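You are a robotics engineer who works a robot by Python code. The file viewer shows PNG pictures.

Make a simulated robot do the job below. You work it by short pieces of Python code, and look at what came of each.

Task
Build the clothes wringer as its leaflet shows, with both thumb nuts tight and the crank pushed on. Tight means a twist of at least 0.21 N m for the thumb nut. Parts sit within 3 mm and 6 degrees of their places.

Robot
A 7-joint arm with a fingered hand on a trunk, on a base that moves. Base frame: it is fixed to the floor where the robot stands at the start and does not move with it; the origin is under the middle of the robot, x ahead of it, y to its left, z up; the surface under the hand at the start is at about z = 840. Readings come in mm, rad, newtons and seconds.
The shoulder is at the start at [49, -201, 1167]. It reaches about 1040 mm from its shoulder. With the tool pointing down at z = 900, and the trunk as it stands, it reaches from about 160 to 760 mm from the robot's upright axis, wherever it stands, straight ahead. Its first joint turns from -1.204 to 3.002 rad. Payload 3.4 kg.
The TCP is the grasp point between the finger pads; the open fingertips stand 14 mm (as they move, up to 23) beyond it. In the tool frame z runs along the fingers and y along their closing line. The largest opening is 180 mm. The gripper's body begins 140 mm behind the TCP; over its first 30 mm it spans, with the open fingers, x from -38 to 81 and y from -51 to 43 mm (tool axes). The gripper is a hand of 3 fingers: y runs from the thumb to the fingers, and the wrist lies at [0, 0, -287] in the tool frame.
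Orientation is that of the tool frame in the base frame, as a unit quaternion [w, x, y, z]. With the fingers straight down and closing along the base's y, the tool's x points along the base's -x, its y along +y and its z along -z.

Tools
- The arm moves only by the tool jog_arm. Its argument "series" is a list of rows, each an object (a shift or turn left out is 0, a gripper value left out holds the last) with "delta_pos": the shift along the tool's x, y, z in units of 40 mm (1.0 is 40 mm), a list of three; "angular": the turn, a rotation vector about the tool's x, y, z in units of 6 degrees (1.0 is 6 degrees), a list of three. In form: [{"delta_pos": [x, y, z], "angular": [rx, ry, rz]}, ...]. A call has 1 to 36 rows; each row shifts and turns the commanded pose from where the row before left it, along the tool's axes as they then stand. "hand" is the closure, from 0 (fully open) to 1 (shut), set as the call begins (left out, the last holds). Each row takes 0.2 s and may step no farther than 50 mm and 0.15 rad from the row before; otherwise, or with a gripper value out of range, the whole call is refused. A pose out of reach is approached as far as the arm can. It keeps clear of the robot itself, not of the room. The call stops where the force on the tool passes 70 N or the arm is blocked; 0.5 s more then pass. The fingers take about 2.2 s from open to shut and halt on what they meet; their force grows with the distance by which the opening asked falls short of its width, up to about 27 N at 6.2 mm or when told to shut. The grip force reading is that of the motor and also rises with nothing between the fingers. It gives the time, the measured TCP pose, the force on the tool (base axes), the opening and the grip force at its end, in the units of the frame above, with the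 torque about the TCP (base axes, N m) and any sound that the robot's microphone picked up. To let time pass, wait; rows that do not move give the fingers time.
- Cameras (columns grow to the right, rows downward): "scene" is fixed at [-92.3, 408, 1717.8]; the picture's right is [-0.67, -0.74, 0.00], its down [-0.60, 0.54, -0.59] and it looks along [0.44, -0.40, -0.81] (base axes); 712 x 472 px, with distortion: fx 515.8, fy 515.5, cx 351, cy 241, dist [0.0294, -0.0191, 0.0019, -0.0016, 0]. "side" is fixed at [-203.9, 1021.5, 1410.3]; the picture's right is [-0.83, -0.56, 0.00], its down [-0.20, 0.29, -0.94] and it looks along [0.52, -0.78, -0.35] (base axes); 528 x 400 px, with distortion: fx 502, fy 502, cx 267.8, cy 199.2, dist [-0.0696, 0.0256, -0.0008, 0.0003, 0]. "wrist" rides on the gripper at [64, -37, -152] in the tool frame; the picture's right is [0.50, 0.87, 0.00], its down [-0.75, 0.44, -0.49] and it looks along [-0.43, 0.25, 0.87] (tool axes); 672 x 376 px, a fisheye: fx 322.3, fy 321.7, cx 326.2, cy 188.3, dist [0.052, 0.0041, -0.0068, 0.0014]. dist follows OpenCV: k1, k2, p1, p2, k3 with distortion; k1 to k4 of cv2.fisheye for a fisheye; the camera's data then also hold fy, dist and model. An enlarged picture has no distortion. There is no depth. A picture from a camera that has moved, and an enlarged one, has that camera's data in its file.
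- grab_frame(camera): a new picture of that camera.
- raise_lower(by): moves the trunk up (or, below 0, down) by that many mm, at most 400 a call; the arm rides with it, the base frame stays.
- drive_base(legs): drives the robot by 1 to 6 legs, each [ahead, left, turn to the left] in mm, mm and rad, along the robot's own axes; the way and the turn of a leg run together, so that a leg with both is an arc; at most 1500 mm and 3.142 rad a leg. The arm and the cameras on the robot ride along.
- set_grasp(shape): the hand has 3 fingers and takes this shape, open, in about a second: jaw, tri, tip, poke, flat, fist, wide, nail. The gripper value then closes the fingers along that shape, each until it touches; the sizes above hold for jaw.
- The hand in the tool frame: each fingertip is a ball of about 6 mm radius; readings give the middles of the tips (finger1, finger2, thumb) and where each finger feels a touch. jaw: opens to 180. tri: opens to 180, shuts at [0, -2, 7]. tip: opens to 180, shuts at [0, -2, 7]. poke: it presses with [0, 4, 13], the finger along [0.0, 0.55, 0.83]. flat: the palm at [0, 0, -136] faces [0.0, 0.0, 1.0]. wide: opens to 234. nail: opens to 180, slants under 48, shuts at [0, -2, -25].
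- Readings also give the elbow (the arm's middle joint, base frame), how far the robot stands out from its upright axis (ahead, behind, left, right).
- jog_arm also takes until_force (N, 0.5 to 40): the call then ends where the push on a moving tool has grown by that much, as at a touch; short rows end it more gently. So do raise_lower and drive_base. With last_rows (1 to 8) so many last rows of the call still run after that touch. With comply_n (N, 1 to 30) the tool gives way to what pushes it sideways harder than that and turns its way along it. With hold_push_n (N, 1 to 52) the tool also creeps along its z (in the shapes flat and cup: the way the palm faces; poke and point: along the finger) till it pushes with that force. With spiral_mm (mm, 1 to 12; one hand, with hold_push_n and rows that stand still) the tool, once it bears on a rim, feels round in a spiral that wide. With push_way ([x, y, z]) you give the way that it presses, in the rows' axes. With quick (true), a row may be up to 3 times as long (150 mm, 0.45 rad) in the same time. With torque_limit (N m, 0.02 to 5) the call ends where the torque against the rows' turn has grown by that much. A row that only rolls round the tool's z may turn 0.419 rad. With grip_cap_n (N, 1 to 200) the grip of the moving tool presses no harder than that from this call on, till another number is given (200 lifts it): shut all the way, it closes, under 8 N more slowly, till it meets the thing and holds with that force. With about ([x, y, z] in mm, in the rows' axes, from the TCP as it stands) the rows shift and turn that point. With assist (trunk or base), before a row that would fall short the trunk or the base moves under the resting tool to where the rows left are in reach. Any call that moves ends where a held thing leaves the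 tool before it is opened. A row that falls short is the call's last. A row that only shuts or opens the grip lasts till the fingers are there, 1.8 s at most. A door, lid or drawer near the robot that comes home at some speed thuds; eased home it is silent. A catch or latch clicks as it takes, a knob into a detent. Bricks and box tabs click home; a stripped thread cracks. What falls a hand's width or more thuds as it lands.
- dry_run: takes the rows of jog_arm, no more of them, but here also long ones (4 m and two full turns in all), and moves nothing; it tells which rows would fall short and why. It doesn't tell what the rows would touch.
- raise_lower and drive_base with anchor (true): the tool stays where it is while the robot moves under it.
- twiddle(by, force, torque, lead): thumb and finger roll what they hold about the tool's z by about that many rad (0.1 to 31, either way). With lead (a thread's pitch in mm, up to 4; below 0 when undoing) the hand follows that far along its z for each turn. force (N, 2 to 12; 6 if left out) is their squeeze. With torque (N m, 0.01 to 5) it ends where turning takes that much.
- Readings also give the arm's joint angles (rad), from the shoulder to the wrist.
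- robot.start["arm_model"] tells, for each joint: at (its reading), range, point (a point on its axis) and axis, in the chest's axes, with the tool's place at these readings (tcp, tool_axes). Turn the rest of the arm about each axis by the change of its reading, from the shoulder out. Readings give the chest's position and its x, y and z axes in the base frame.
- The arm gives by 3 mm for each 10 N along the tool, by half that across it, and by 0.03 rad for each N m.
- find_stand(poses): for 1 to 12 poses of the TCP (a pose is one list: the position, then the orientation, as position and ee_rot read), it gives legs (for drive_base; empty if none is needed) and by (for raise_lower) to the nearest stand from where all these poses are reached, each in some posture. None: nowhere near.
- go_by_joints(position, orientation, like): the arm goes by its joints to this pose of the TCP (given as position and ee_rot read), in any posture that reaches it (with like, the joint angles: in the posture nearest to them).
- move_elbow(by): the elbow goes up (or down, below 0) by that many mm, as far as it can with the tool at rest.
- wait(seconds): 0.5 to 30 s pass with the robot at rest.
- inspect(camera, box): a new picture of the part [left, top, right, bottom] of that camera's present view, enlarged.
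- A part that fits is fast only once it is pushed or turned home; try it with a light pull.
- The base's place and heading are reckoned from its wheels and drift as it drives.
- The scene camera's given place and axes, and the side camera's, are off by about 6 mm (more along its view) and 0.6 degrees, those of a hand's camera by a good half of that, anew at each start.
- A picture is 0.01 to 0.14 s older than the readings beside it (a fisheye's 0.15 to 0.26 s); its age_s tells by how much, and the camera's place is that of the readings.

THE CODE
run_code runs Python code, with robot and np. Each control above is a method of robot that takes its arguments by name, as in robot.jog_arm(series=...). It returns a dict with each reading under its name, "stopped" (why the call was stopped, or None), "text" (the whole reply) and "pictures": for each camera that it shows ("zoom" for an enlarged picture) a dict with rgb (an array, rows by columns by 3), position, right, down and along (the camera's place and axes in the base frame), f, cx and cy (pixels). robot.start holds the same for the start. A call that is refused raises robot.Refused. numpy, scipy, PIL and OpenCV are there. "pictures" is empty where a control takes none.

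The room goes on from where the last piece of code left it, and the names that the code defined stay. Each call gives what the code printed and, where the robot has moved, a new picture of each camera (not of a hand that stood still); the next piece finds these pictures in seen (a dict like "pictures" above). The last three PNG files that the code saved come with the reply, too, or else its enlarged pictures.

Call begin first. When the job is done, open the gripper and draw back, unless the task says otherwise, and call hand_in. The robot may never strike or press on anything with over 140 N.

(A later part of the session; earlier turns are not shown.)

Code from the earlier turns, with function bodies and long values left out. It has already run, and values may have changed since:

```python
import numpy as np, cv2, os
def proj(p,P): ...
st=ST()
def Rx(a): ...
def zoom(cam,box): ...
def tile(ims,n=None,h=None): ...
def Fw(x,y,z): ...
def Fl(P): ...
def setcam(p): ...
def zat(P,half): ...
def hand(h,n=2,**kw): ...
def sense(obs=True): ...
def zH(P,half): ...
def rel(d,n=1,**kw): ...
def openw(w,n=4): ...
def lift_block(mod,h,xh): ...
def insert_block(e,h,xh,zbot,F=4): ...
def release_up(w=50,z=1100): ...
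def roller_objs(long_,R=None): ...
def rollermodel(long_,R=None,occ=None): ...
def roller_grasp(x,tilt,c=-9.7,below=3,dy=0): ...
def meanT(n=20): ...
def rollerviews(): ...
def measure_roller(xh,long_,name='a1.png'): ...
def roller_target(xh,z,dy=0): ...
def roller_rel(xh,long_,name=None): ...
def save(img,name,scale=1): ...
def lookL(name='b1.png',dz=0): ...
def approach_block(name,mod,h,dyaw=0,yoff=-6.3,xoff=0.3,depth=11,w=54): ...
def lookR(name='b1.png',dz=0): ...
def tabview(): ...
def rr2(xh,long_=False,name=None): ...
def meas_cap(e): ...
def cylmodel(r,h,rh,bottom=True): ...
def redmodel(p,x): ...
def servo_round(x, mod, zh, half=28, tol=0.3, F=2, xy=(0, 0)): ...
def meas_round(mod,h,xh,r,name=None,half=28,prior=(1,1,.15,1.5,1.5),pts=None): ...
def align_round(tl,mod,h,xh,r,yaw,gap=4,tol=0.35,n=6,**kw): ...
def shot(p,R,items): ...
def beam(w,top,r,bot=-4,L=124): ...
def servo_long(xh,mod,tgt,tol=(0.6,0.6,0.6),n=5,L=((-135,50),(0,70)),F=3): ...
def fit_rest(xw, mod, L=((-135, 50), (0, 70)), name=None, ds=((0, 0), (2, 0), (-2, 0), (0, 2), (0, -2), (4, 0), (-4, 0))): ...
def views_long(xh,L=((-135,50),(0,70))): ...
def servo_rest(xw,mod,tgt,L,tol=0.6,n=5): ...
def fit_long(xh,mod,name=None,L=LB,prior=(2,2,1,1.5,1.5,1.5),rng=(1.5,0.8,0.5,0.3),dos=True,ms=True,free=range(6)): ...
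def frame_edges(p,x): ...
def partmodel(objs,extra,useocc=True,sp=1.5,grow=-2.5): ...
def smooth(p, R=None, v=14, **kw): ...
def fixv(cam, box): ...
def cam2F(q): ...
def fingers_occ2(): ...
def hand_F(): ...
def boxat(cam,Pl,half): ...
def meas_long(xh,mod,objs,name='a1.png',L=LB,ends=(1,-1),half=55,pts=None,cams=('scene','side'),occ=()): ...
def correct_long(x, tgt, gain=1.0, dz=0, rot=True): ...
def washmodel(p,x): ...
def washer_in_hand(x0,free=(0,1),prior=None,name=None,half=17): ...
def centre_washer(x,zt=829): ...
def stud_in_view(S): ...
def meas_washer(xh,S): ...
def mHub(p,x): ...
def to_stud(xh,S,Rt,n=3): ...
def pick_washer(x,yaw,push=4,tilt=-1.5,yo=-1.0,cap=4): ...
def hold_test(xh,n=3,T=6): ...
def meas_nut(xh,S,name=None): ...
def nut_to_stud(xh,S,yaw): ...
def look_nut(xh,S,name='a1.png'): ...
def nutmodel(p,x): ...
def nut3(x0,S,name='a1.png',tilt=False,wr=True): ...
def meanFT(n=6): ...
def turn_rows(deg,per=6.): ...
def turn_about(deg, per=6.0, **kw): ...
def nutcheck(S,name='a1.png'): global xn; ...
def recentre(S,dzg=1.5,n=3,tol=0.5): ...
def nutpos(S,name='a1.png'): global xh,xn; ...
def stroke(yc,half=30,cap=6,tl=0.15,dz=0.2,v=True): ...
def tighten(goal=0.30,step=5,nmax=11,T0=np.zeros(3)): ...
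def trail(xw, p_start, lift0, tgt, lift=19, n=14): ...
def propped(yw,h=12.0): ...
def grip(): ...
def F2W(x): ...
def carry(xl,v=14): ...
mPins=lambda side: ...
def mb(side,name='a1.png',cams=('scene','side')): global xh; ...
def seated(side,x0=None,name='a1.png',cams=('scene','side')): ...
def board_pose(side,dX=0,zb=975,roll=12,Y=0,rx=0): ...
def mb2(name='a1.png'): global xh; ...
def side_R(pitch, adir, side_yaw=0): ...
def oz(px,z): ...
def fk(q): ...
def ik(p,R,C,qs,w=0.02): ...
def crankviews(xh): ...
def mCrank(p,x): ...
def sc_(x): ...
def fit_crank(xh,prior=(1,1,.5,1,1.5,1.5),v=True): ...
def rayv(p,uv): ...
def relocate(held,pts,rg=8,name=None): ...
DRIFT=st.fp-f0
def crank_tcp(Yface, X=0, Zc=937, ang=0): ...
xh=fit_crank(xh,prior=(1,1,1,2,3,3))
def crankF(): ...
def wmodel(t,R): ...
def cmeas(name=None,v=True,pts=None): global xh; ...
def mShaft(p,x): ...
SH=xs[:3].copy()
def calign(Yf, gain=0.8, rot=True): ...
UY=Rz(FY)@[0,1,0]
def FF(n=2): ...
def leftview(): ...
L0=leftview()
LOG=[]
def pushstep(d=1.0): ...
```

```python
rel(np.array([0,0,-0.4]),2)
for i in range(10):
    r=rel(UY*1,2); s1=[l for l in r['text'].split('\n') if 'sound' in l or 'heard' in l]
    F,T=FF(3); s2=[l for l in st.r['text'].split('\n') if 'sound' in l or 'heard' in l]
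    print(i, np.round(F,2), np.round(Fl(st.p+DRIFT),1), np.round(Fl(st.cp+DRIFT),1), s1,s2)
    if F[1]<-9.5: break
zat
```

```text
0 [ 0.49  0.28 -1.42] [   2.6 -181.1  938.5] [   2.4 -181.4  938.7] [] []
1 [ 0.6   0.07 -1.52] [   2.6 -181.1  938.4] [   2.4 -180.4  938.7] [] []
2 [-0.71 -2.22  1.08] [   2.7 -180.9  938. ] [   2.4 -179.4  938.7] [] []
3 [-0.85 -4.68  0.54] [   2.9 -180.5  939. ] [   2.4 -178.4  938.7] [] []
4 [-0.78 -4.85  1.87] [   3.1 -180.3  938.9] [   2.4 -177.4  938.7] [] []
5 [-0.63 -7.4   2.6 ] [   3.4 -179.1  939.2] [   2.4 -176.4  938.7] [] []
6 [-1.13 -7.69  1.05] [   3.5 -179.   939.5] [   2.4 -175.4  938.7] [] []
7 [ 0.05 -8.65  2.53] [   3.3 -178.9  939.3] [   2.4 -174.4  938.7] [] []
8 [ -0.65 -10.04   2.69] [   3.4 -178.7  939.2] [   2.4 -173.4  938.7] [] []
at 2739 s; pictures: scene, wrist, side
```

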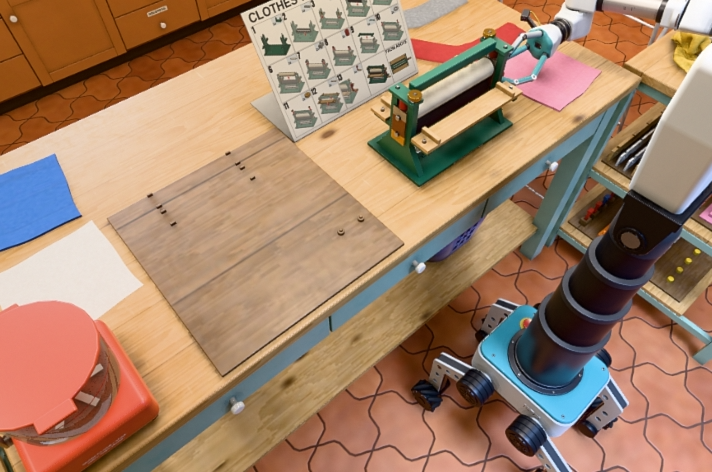

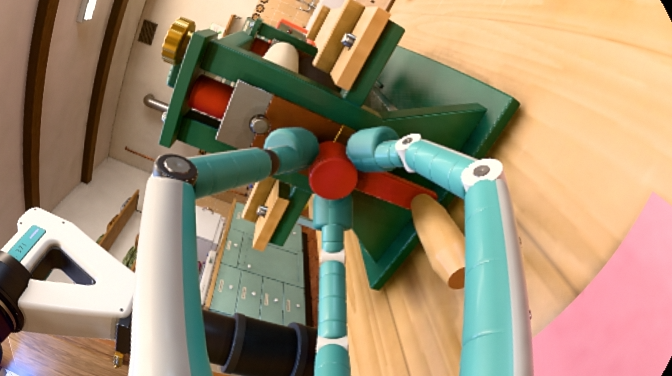

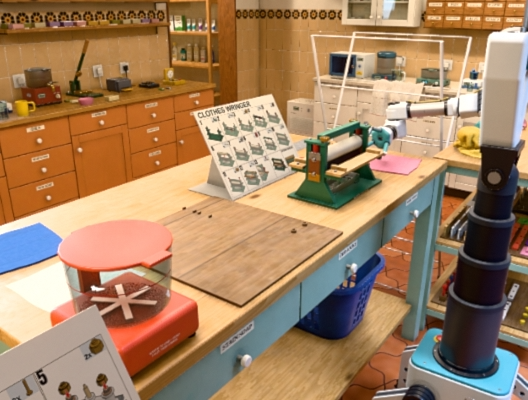

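```python
rel(-UY*6.2,6)
F,T=FF(3); print(np.round(F,2), np.round(Fl(st.p+DRIFT),1))
openw(45,6)
st.load=np.zeros(3)
F,T=FF(3); print(np.round(F,2), np.round(Fl(st.p+DRIFT),1)); print(st.r['text'])
```

```text
[ 1.03 -1.18  2.22] [   3.1 -179.5  938.9]
[-0.05 -0.06  0.09] [   2.9 -179.1  938.7]
clock: 2745.8
position: [453.4, -579.0, 939.0]
ee_rot: [-0.676, 0.736, -0.041, 0.006]
contact_force: [0.6, -0.8, 0.7]
mean force: [-0.15, -0.24, -0.06]
wrist_torque: [0.0, -0.01, -0.01]
width: 45.4
finger_force: 0.1
shape: tip
fingertips: [[23.9, 15.7, 7.2], [-25.5, 14.7, 6.4], [0.0, -29.4, 7.3]]
joint angles: [0.377, 0.995, -0.518, 1.401, 2.564, -1.375, 1.466]
elbow: [96.0, -866.9, 1107.3]
trunk travel left (down, up): [-410.0, 132.0]
robot x, y, heading: [-29.6, -351.8, -0.007]
stands out: [563.0, 260.0, 257.0, 601.0]
chest position: [-25.0, -360.7, 1304.3]
chest axes: [[0.9999, -0.0044, -0.0138], [0.0045, 1.0, 0.0058], [0.0138, -0.0058, 0.9999]]
at 2746 s; pictures: scene, wrist, side
```

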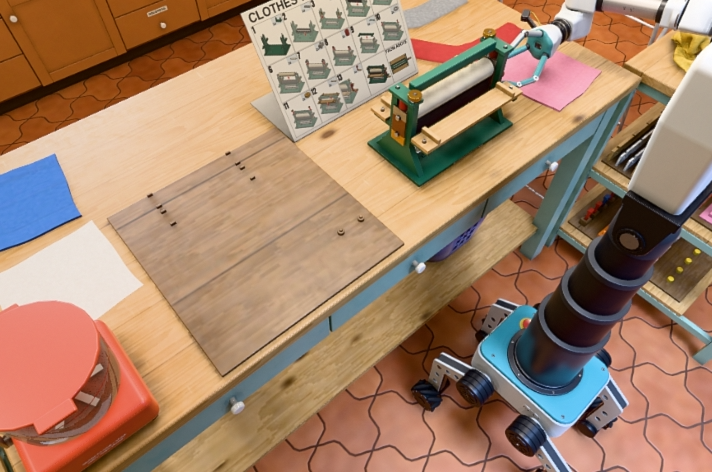

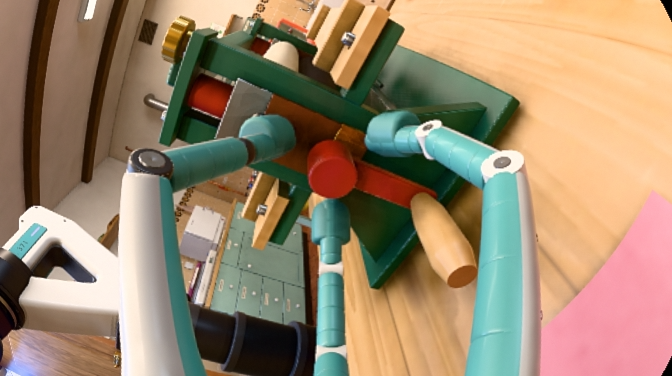

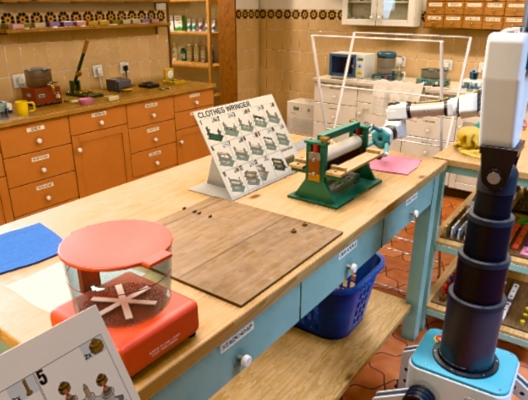

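```python
smooth(st.cp-UY*35,None,8)
print(np.round(Fl(st.p+DRIFT),1), st.r.get('contact_force'), st.r.get('touch'))
smooth(st.cp-UY*20+np.array([0,0,25]),None,8)
print(np.round(Fl(st.p+DRIFT),1), st.r.get('contact_force'), st.r.get('touch'), 'wrist',np.round(st.p+st.R@np.array([0,0,-287])))
```

```text
[   2.1 -214.2  938. ] [0.2, -0.3, 0.5] None
[   1.8 -234.1  963.4] [-0.6, -1.0, -0.8] None wrist [ 431. -919.  988.]
at 2749 s; pictures: scene, wrist, side
```

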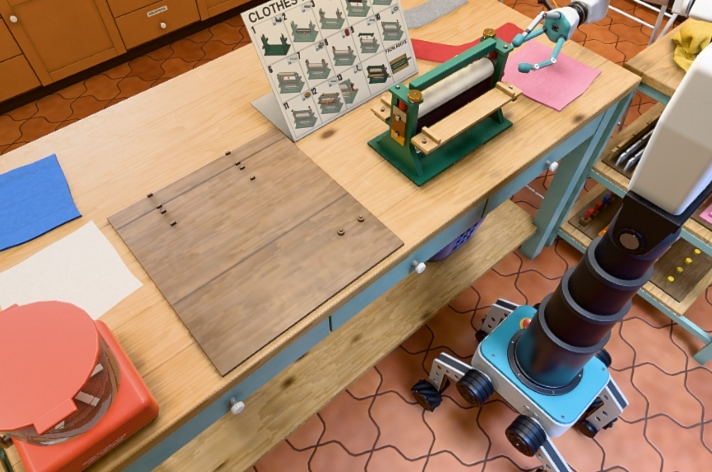

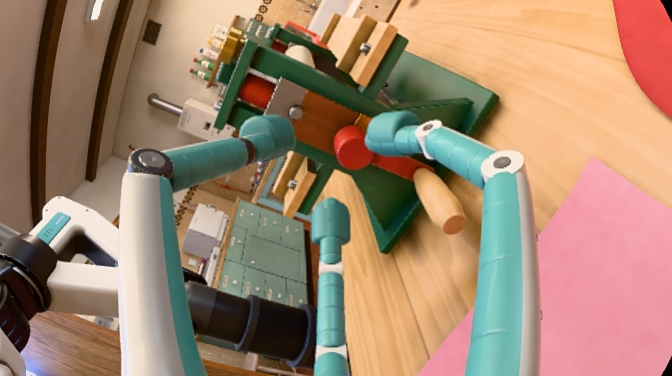

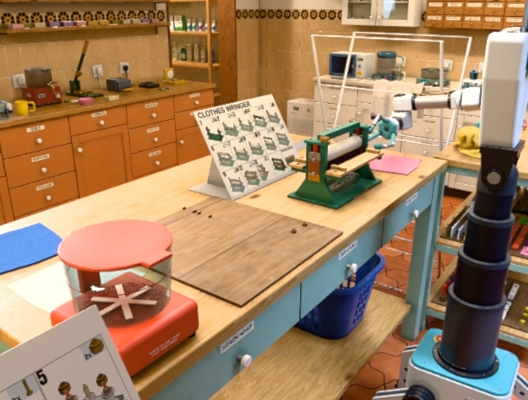

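```python
print(np.round(st.cR,2)); print(np.round(side_R(30,90),2))
smooth(Fw(0,-235,1030)-DRIFT,None,12)
smooth(Fw(0,-235,1060)-DRIFT,side_R(35,90),12)
print(np.round(Fl(st.p+DRIFT),1), st.r.get('contact_force'), st.r['elbow'], st.r['joint angles'])
```

```text
[[ 1.   -0.05  0.06]
 [-0.06 -0.08  0.99]
 [-0.05 -1.   -0.08]]
[[ 1.   -0.03  0.04]
 [-0.05 -0.5   0.86]
 [-0.   -0.87 -0.5 ]]
[   1.2 -234.8 1058.6] [-0.5, -0.8, 0.0] [71.4, -924.0, 1226.9] [0.562, 1.318, -0.45, 1.838, 2.264, -1.333, 1.955]
at 2756 s; pictures: scene, wrist, side
```

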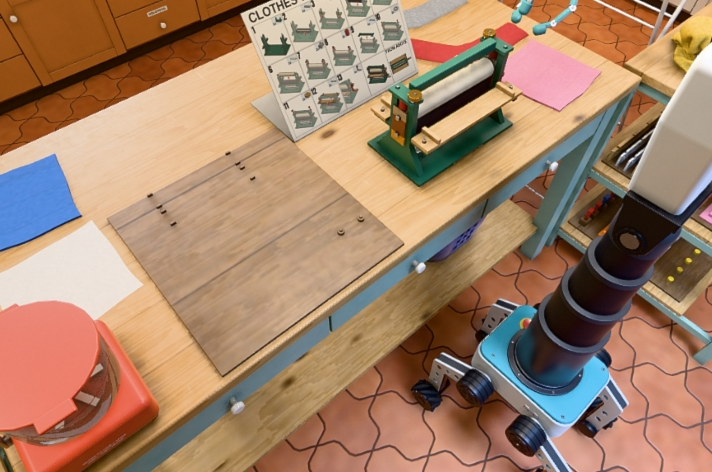

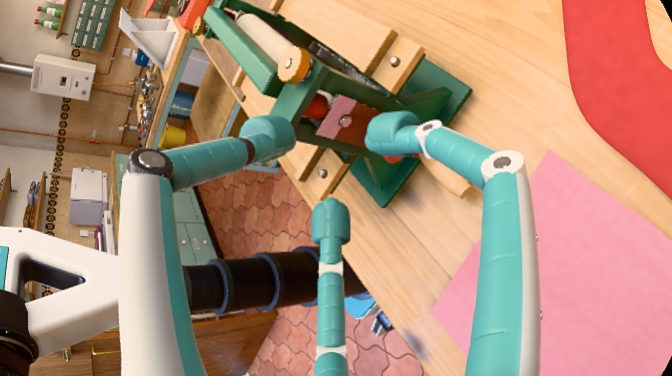

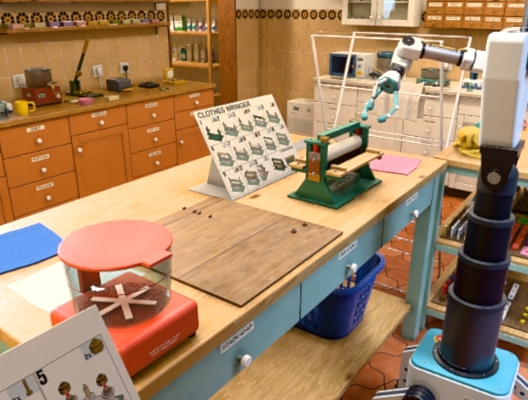

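```python
smooth(Fw(0,-235,1080)-DRIFT,side_R(65,90),12)
openw(90,5)
print(np.round(Fl(st.p+DRIFT),1), st.r.get('contact_force'), st.r['elbow'], st.r['joint angles'])
```

```text
[   0.8 -234.8 1081.1] [0.8, -0.2, 0.1] [125.4, -906.2, 1225.8] [0.881, 1.201, -0.574, 2.08, 1.815, -1.641, 2.433]
at 2762 s; pictures: scene, wrist, side
```

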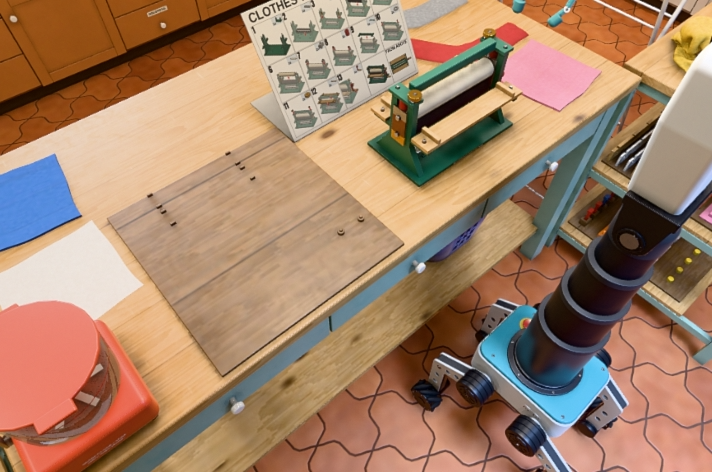

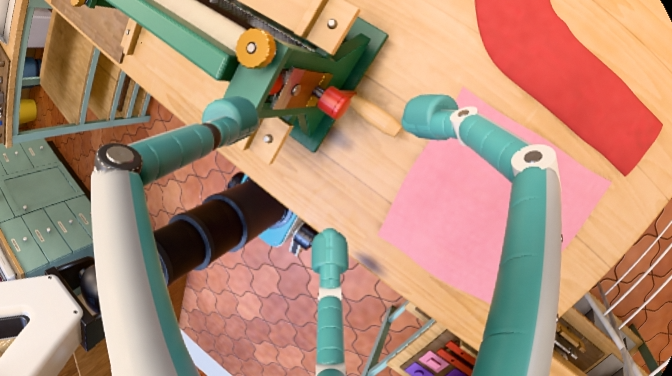

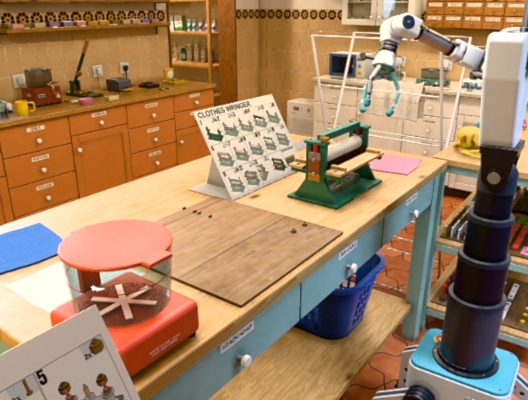

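```python
a=zoom('wrist',[230,10,420,160]); b=zoom('scene',[360,20,540,190]); c=zoom('side',[285,110,395,215])
save(a['rgb'],'f1.png'); save(tile([b['rgb'],c['rgb']]),'f2.png')
d=zoom('scene',[300,20,420,125]); e=zoom('side',[195,90,305,200])
save(tile([d['rgb'],e['rgb']]),'f3.png',1.3)
```

```text
at 2762 s; pictures: f1.png, f2.png, f3.png
```

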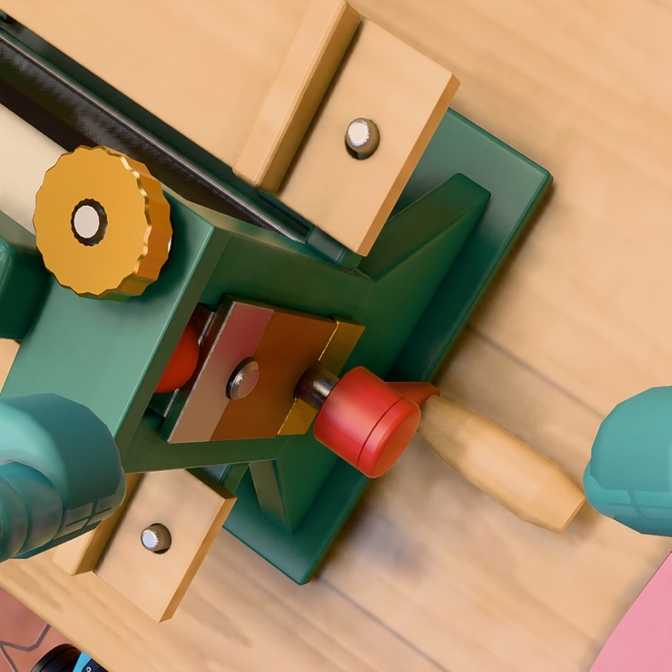

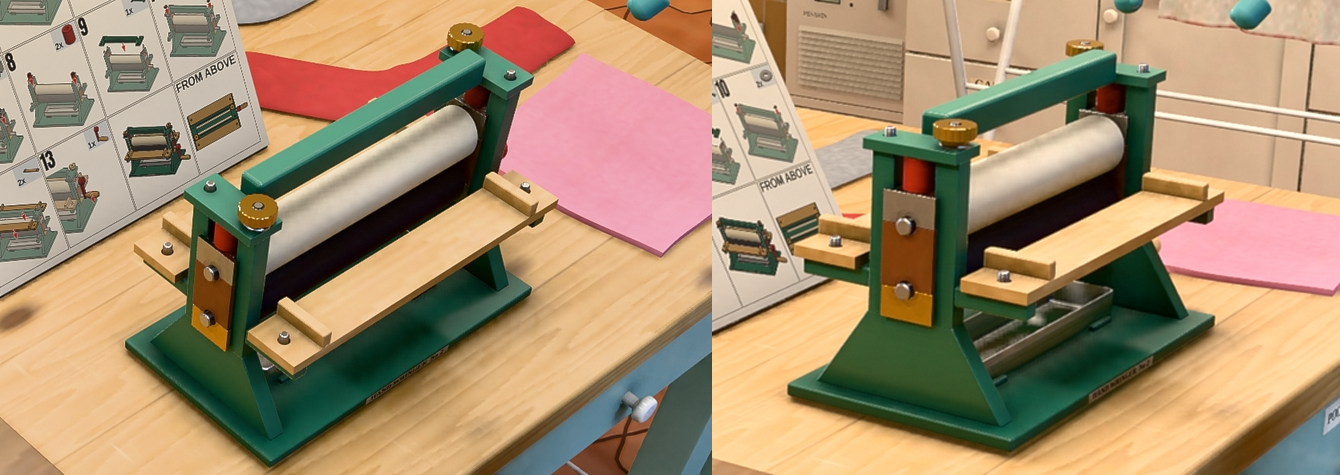

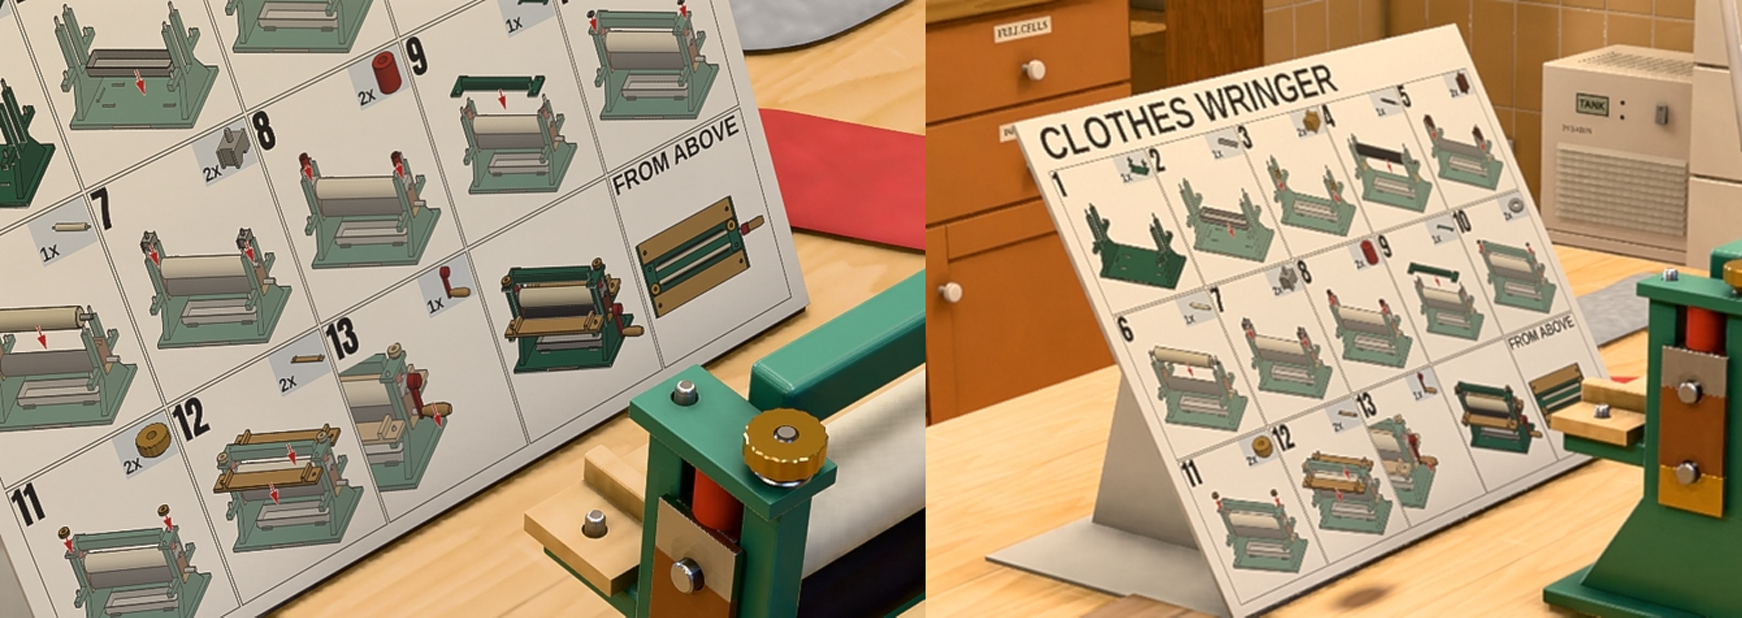

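```python
d=zoom('scene',[378,42,418,82]); e=zoom('scene',[362,52,398,88])
save(tile([d['rgb'],e['rgb']]),'f3.png',2)
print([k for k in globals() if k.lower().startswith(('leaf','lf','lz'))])
import os; print(sorted(os.listdir('.'))[:400])
```

```text
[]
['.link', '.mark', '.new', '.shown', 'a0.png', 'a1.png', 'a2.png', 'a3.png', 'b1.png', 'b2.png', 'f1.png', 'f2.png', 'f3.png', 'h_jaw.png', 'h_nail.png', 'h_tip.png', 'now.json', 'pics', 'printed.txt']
at 2762 s; pictures: f3.png
```

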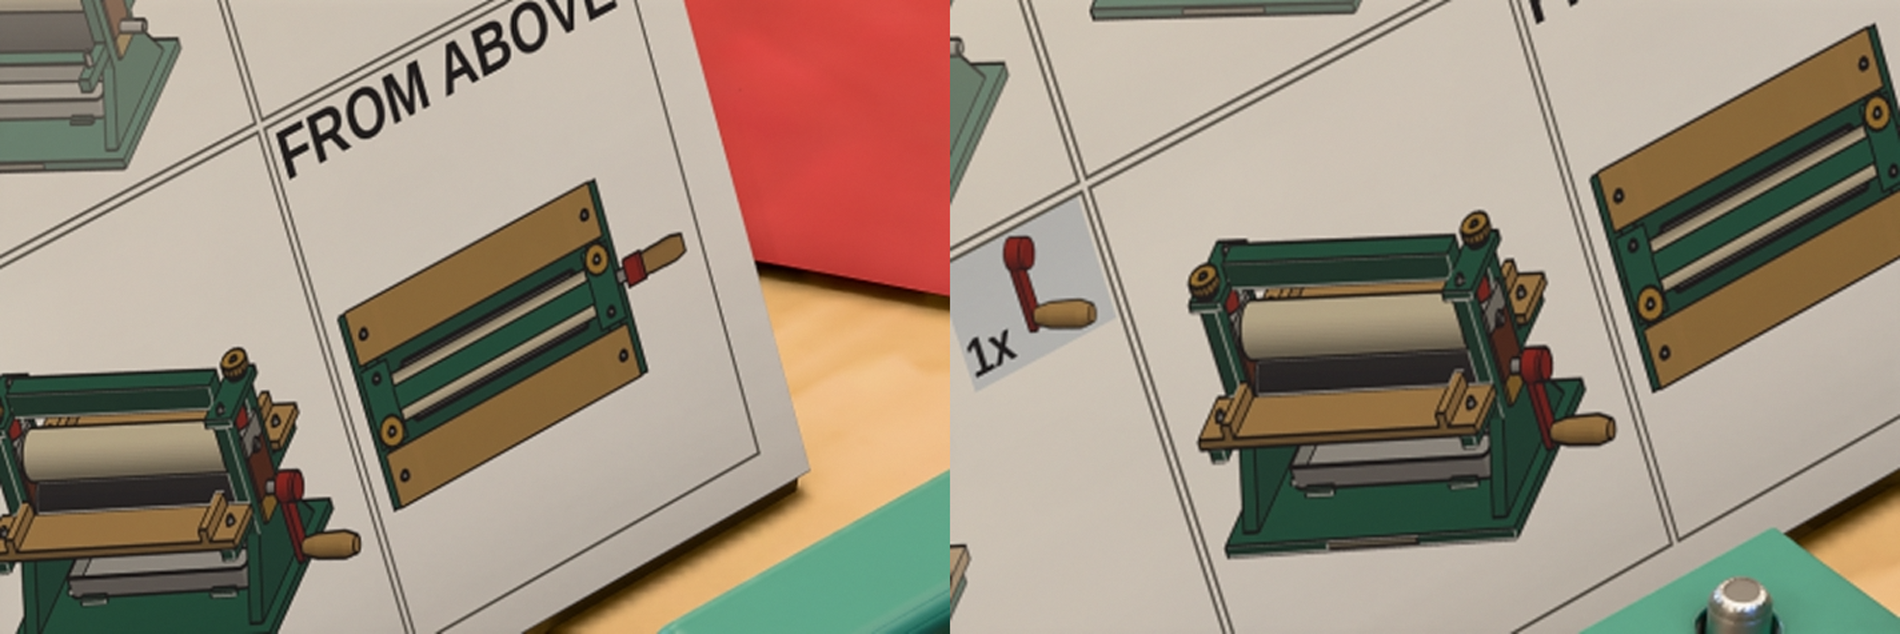

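```python
p=setcam(zoom('wrist',[290,55,420,165]))
im=p['rgb'].copy()
def drawc(im,p,c,r,col):
    pts=[proj(p,Fw(c[0]+r*np.cos(t),c[1],c[2]+r*np.sin(t))-DRIFT) for t in np.linspace(0,2*np.pi,40)]
    cv2.polylines(im,[np.round(np.array(pts)).astype(np.int32)],True,col,1)
drawc(im,p,(0,-162,936),12,(0,255,0)); drawc(im,p,(0,-184,936),12,(0,255,255)); drawc(im,p,(0,-236,873),7,(0,0,255))
save(im,'f1.png',1.3)
s0=robot.start['pictures']; 
sc=robot.grab_frame(camera='scene')['pictures']['scene']['rgb']; sd=robot.grab_frame(camera='side')['pictures']['side']['rgb']
save(tile([s0['scene']['rgb'],sc]),'f2.png',1.3); save(tile([s0['side']['rgb'],sd]),'f3.png',1.7)
```

```text
at 2762 s; pictures: f1.png, f2.png, f3.png
```

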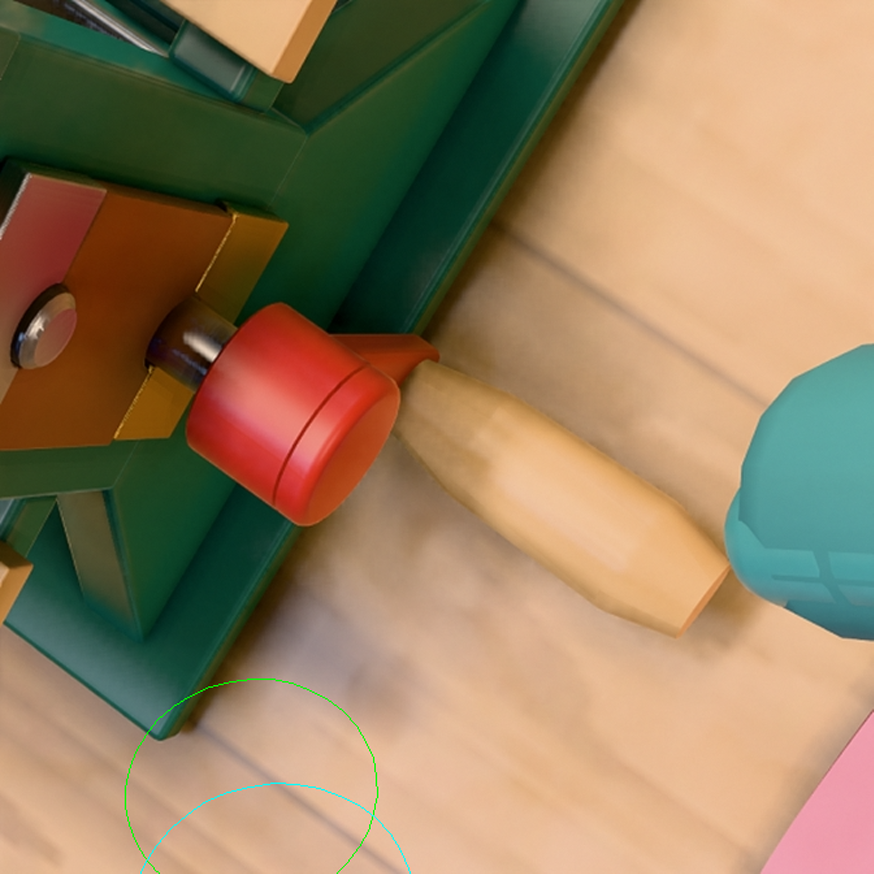

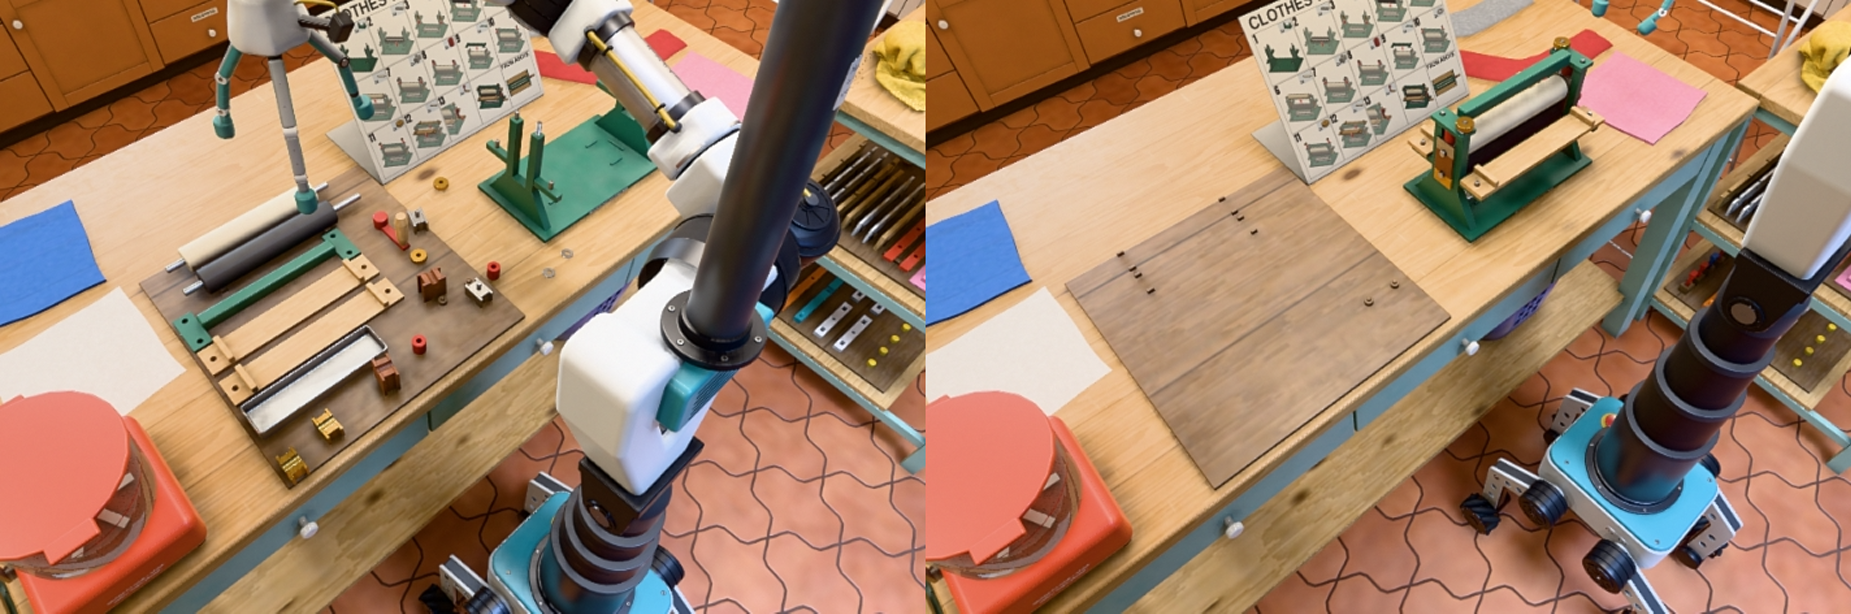

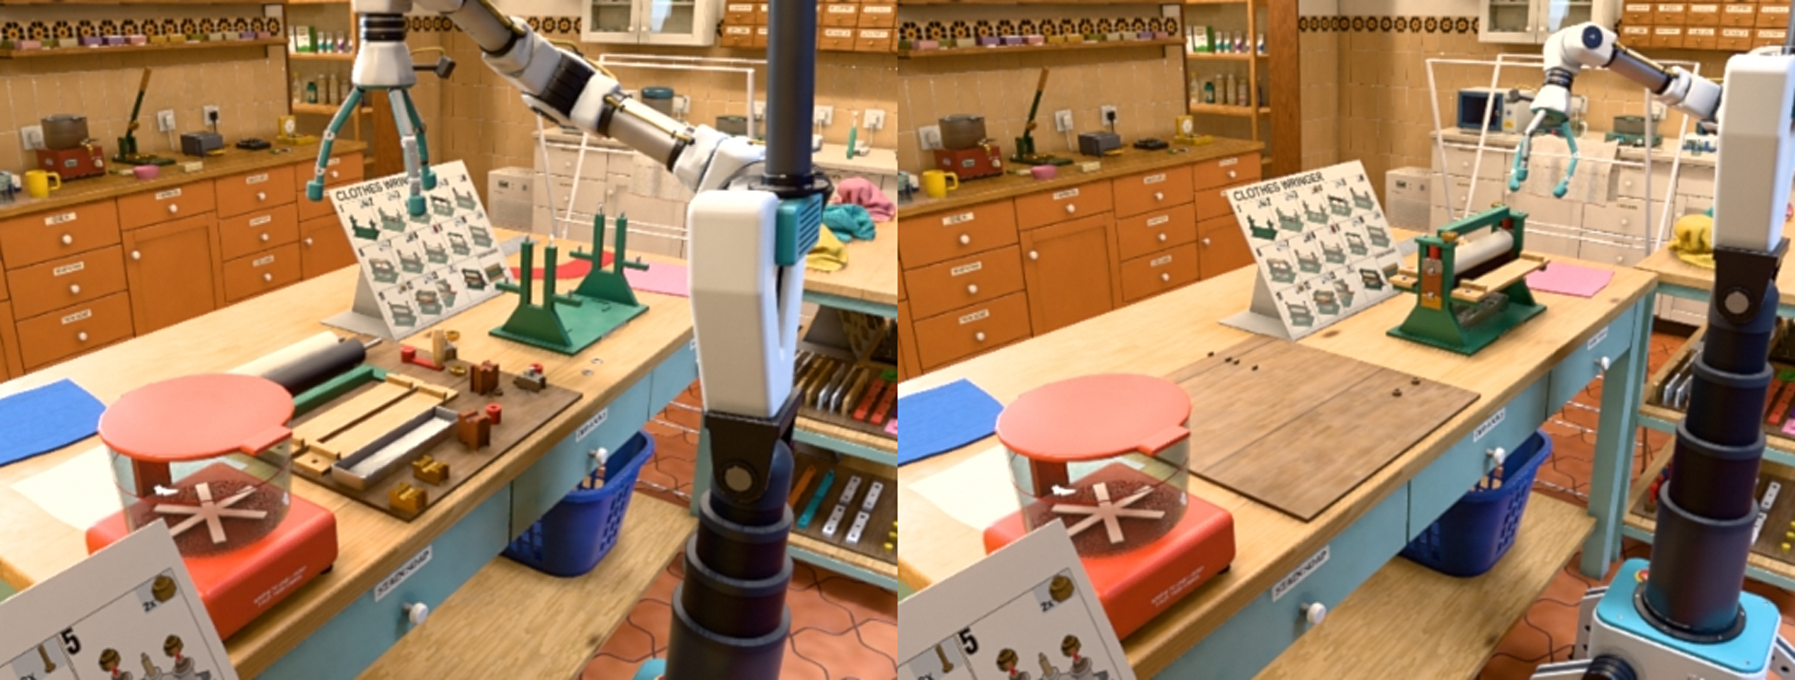

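```python
p=zoom('wrist',[290,55,420,165])
print(p['position'], st.w['position'])
im=p['rgb'].copy()
drawc(im,p,(0,-162,936),12,(0,255,0)); drawc(im,p,(0,-184,936),12,(0,255,255)); drawc(im,p,(0,-236,873),7,(0,0,255)); drawc(im,p,(0,-148,936),6,(255,255,255))
save(im,'f1.png',1.3)
```

```text
[ 508.6 -669.3 1234.7] [ 511.62 -737.2   988.51]
at 2762 s; pictures: f1.png
```

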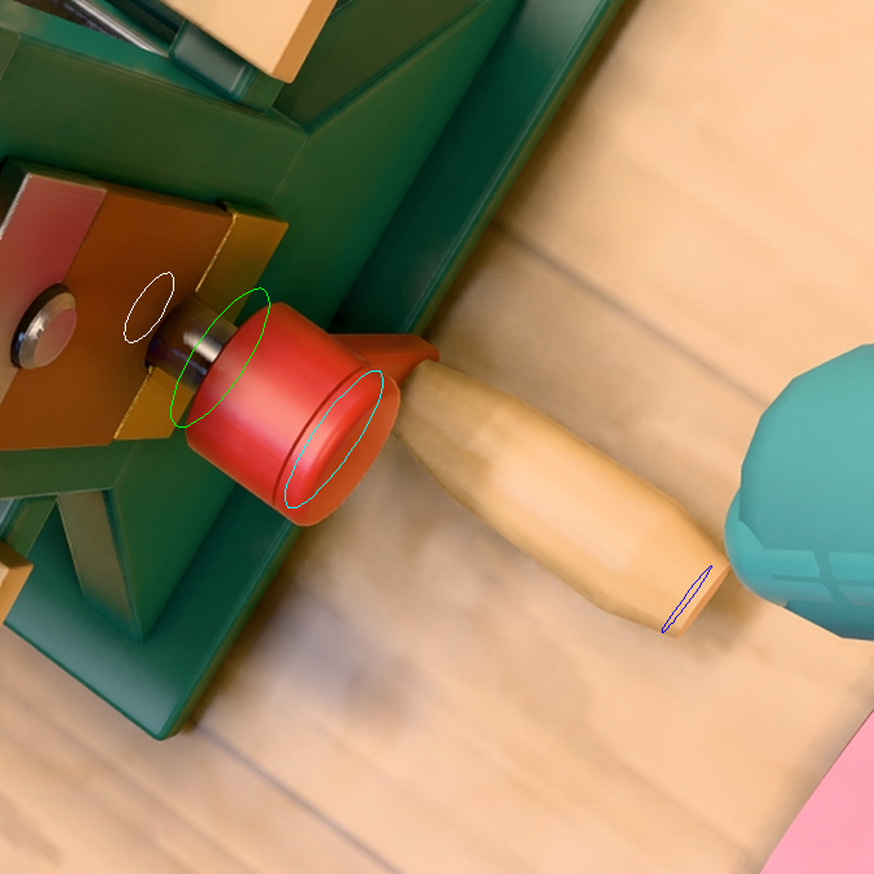

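```python
sense()
p=setcam(zoom('wrist',[240,20,420,165]))
im=p['rgb'].copy()
drawc(im,p,(0,-162,936),12,(0,255,0)); drawc(im,p,(0,-184,936),12,(0,255,255)); drawc(im,p,(0,-236,873),7,(0,0,255)); drawc(im,p,(0,-151,936),6,(255,255,255))
save(im,'f1.png',1.5)
d=zoom('scene',[388,50,412,76])
save(d['rgb'],'f2.png',2.5); print(d['rgb'].shape)
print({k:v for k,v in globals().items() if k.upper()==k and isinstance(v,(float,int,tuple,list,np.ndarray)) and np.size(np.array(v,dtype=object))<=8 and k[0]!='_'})
```

```text
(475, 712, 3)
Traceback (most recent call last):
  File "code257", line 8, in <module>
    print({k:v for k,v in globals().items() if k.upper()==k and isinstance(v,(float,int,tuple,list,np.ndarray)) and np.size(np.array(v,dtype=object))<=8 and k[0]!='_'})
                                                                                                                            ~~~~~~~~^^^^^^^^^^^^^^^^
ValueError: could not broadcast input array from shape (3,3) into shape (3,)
at 2763 s; pictures: scene, wrist, side, f1.png, f2.png
```

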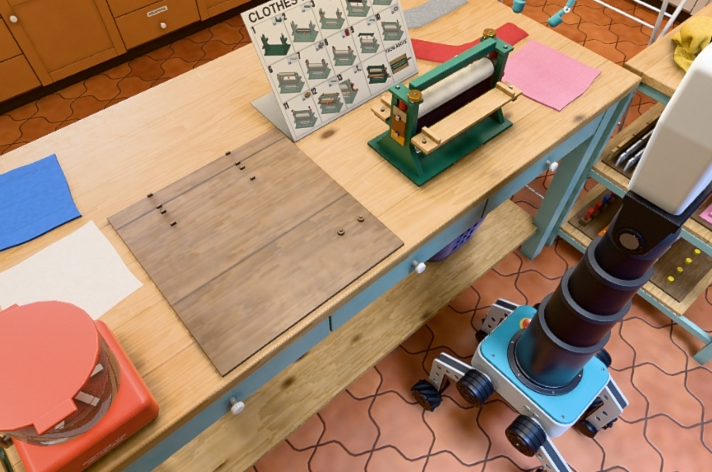

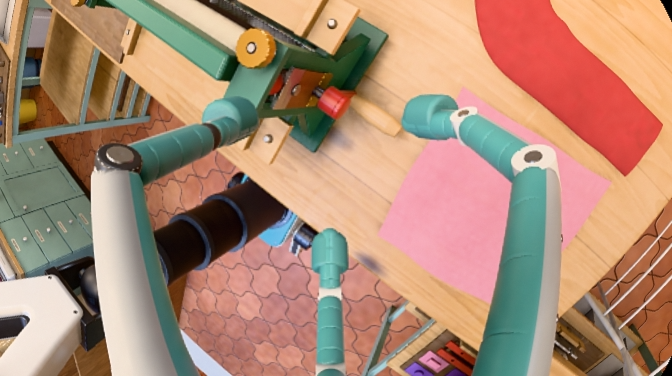

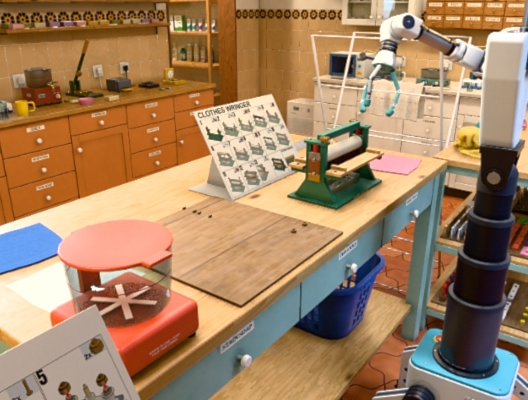

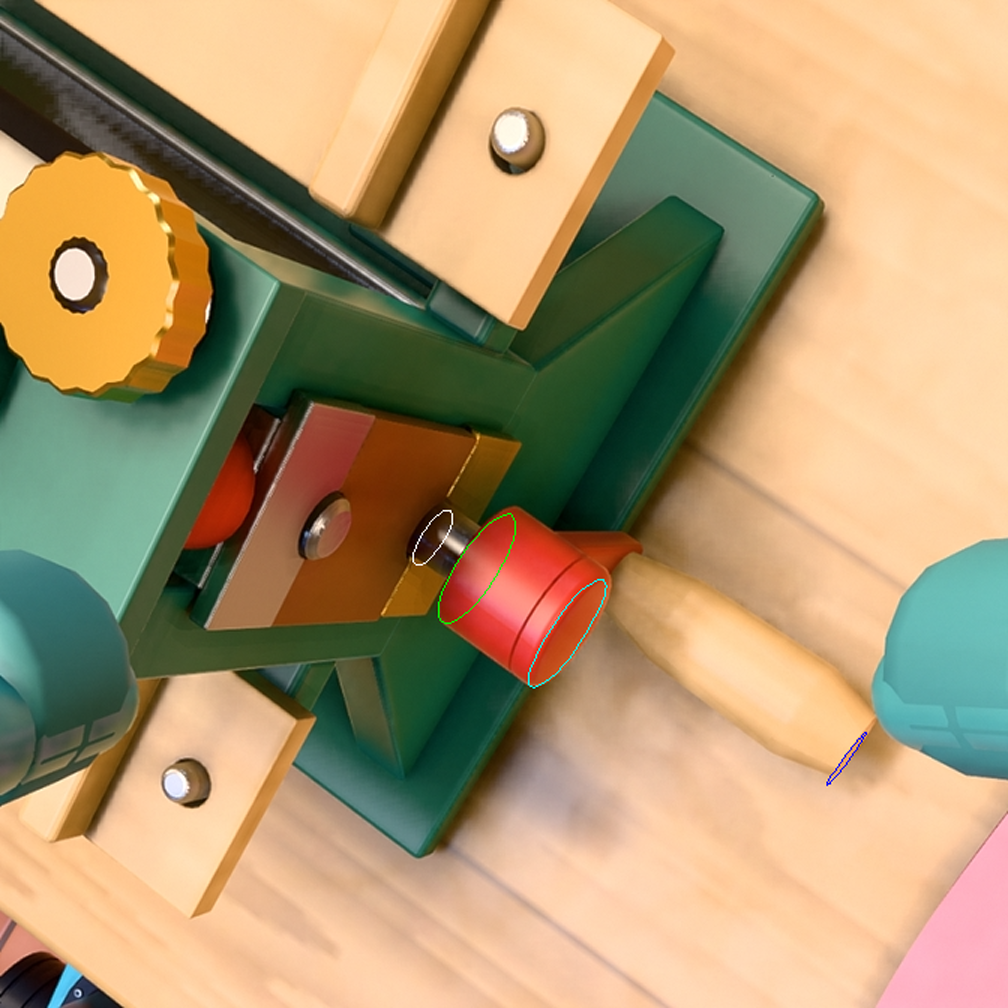

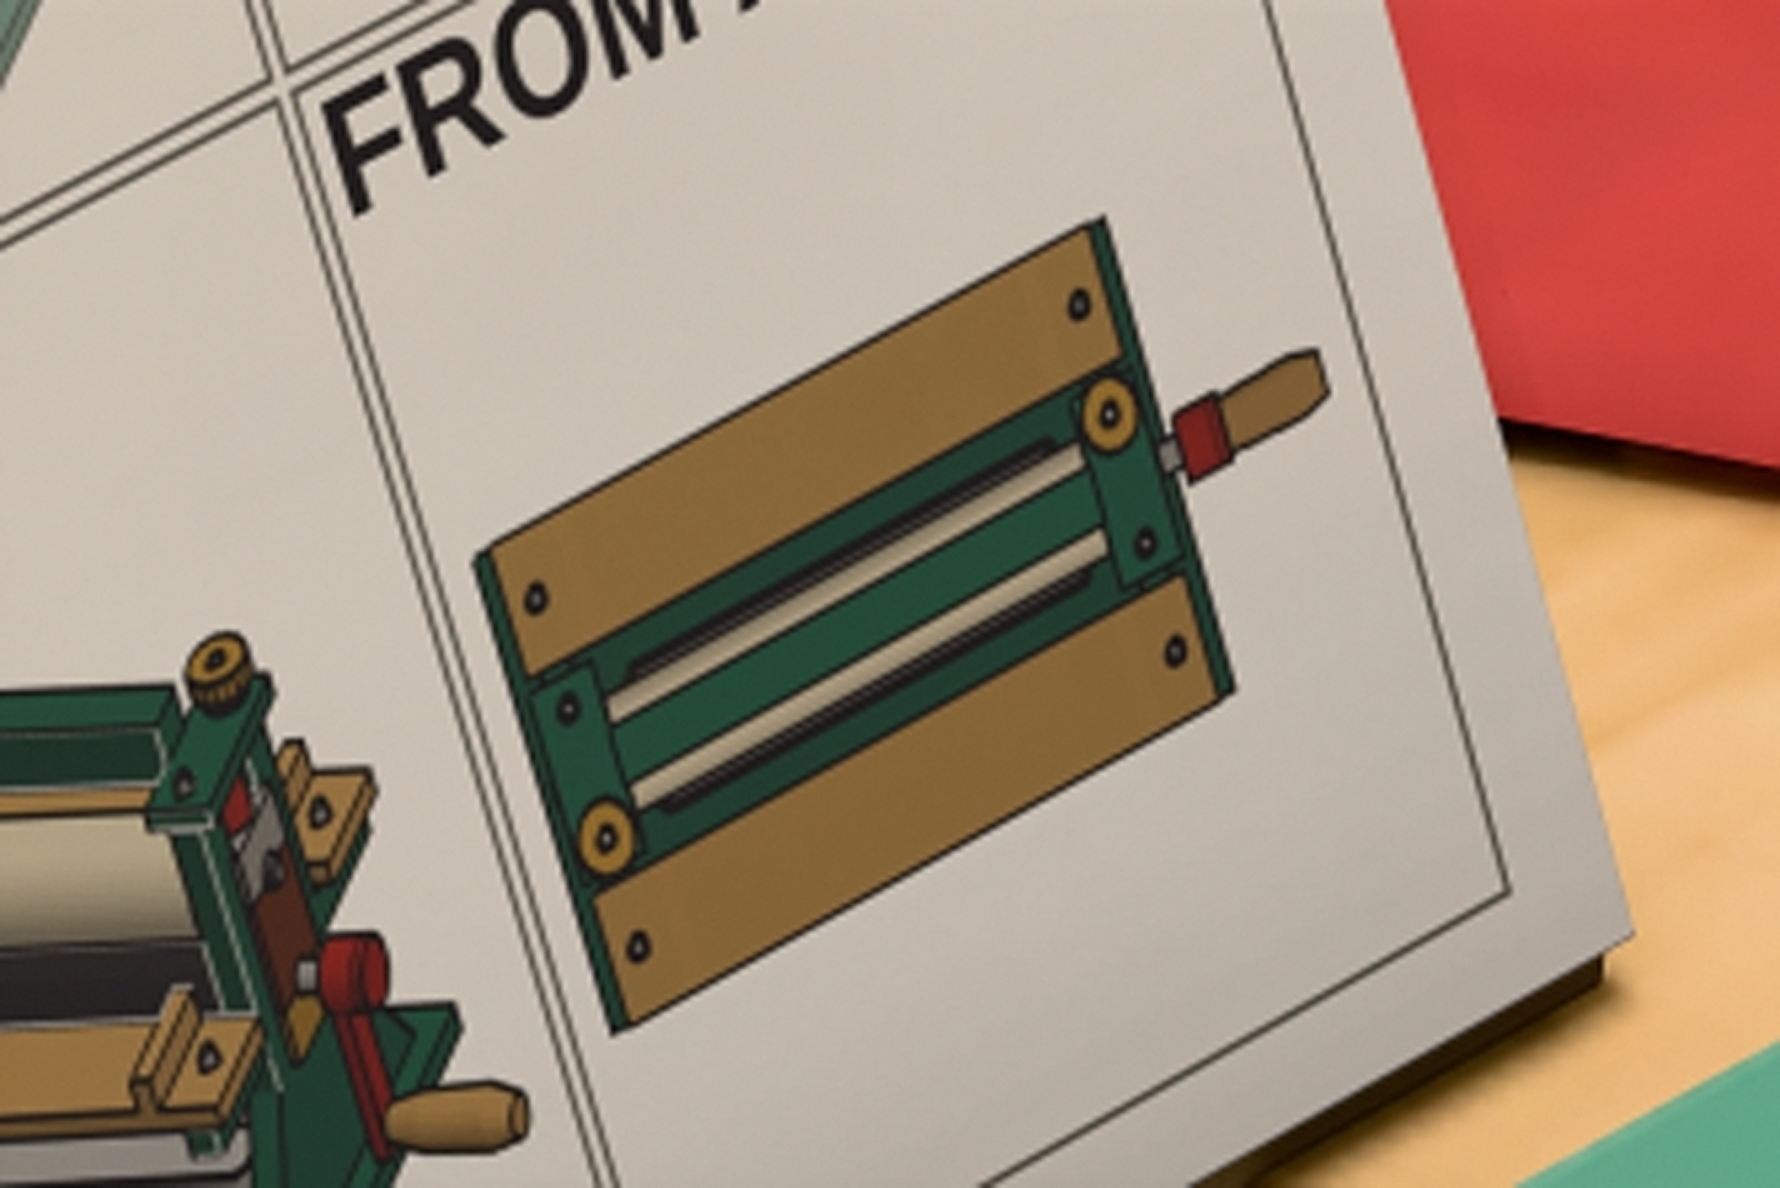

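```python
def rayz(p,uv,z):
    d=p['along']+p['right']*(uv[0]-p['cx'])/p['f']+p['down']*(uv[1]-p['cy'])/p['f']; o=p['position']+DRIFT
    return Fl(o+d*(z-o[2])/d[2])
pins=[rayz(p,(517/1.5,141/1.5),952.3),rayz(p,(186/1.5,783/1.5),952.3)]
print('board holes',np.round(pins,1),'stud',np.round(rayz(p,(79/1.5,274/1.5),1035),1))
yp=-np.mean([q[1] for q in pins])
H=cv2.getPerspectiveTransform(np.float32([(535,598),(1079,304),(1176,651),(638,946)]),np.float32([(-yp,61),(yp,61),(yp,-61),(-yp,-61)]))
q=cv2.perspectiveTransform(np.float32([[(1182,446),(1225,427),(1324,369),(1104,217),(1235,690)]]),H)[0]
print('leaflet hub face, hub end, handle end, base corners',np.round(q,1))
print('base corners real',np.round(rayz(p,(820/1.5,198/1.5),850),1),np.round(rayz(p,(424/1.5,855/1.5),850),1))
```

```text
board holes [[  66.1 -136.3  952.3]
 [ -66.1 -136.3  952.3]] stud [  22.2 -125.9 1035. ]
leaflet hub face, hub end, handle end, base corners [[164.3   0.8]
 [185.8  -0.5]
 [237.    0.7]
 [158.   83.2]
 [157.7 -83. ]]
base corners real [  90.1 -158.6  850. ] [ -87.4 -158.8  850. ]
at 2763 s; pictures: none, as the robot has not moved
```

```python
smooth(Fw(-30,-240,1160)-DRIFT,side_R(70,90),14)
hand(0,6)
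r=robot.wait(seconds=3); print(r['text'])
b=zoom('scene',[360,20,540,190]); c=zoom('side',[285,110,395,215]); save(tile([b['rgb'],c['rgb']]),'f2.png',1.3)
```

```text
clock: 2770.5
position: [417.0, -638.7, 1161.2]
ee_rot: [-0.173, 0.984, -0.026, 0.006]
contact_force: [-0.5, 0.4, -0.6]
mean force: [-0.05, 0.03, 0.11]
wrist_torque: [0.0, 0.0, -0.02]
width: 180.1
finger_force: 0.1
shape: tip
fingertips: [[84.6, 47.6, 8.2], [-84.0, 48.5, 7.7], [-0.5, -95.8, 7.4]]
joint angles: [1.129, 1.218, -0.611, 2.138, 1.937, -1.808, 2.587]
elbow: [132.8, -907.8, 1261.6]
trunk travel left (down, up): [-410.0, 132.0]
robot x, y, heading: [-29.6, -351.8, -0.007]
stands out: [541.0, 260.0, 257.0, 646.0]
chest position: [-25.5, -359.5, 1304.5]
chest axes: [[0.9999, -0.0044, -0.0141], [0.0045, 1.0, 0.0055], [0.0141, -0.0056, 0.9999]]
at 2771 s; pictures: scene, wrist, side, f2.png
```

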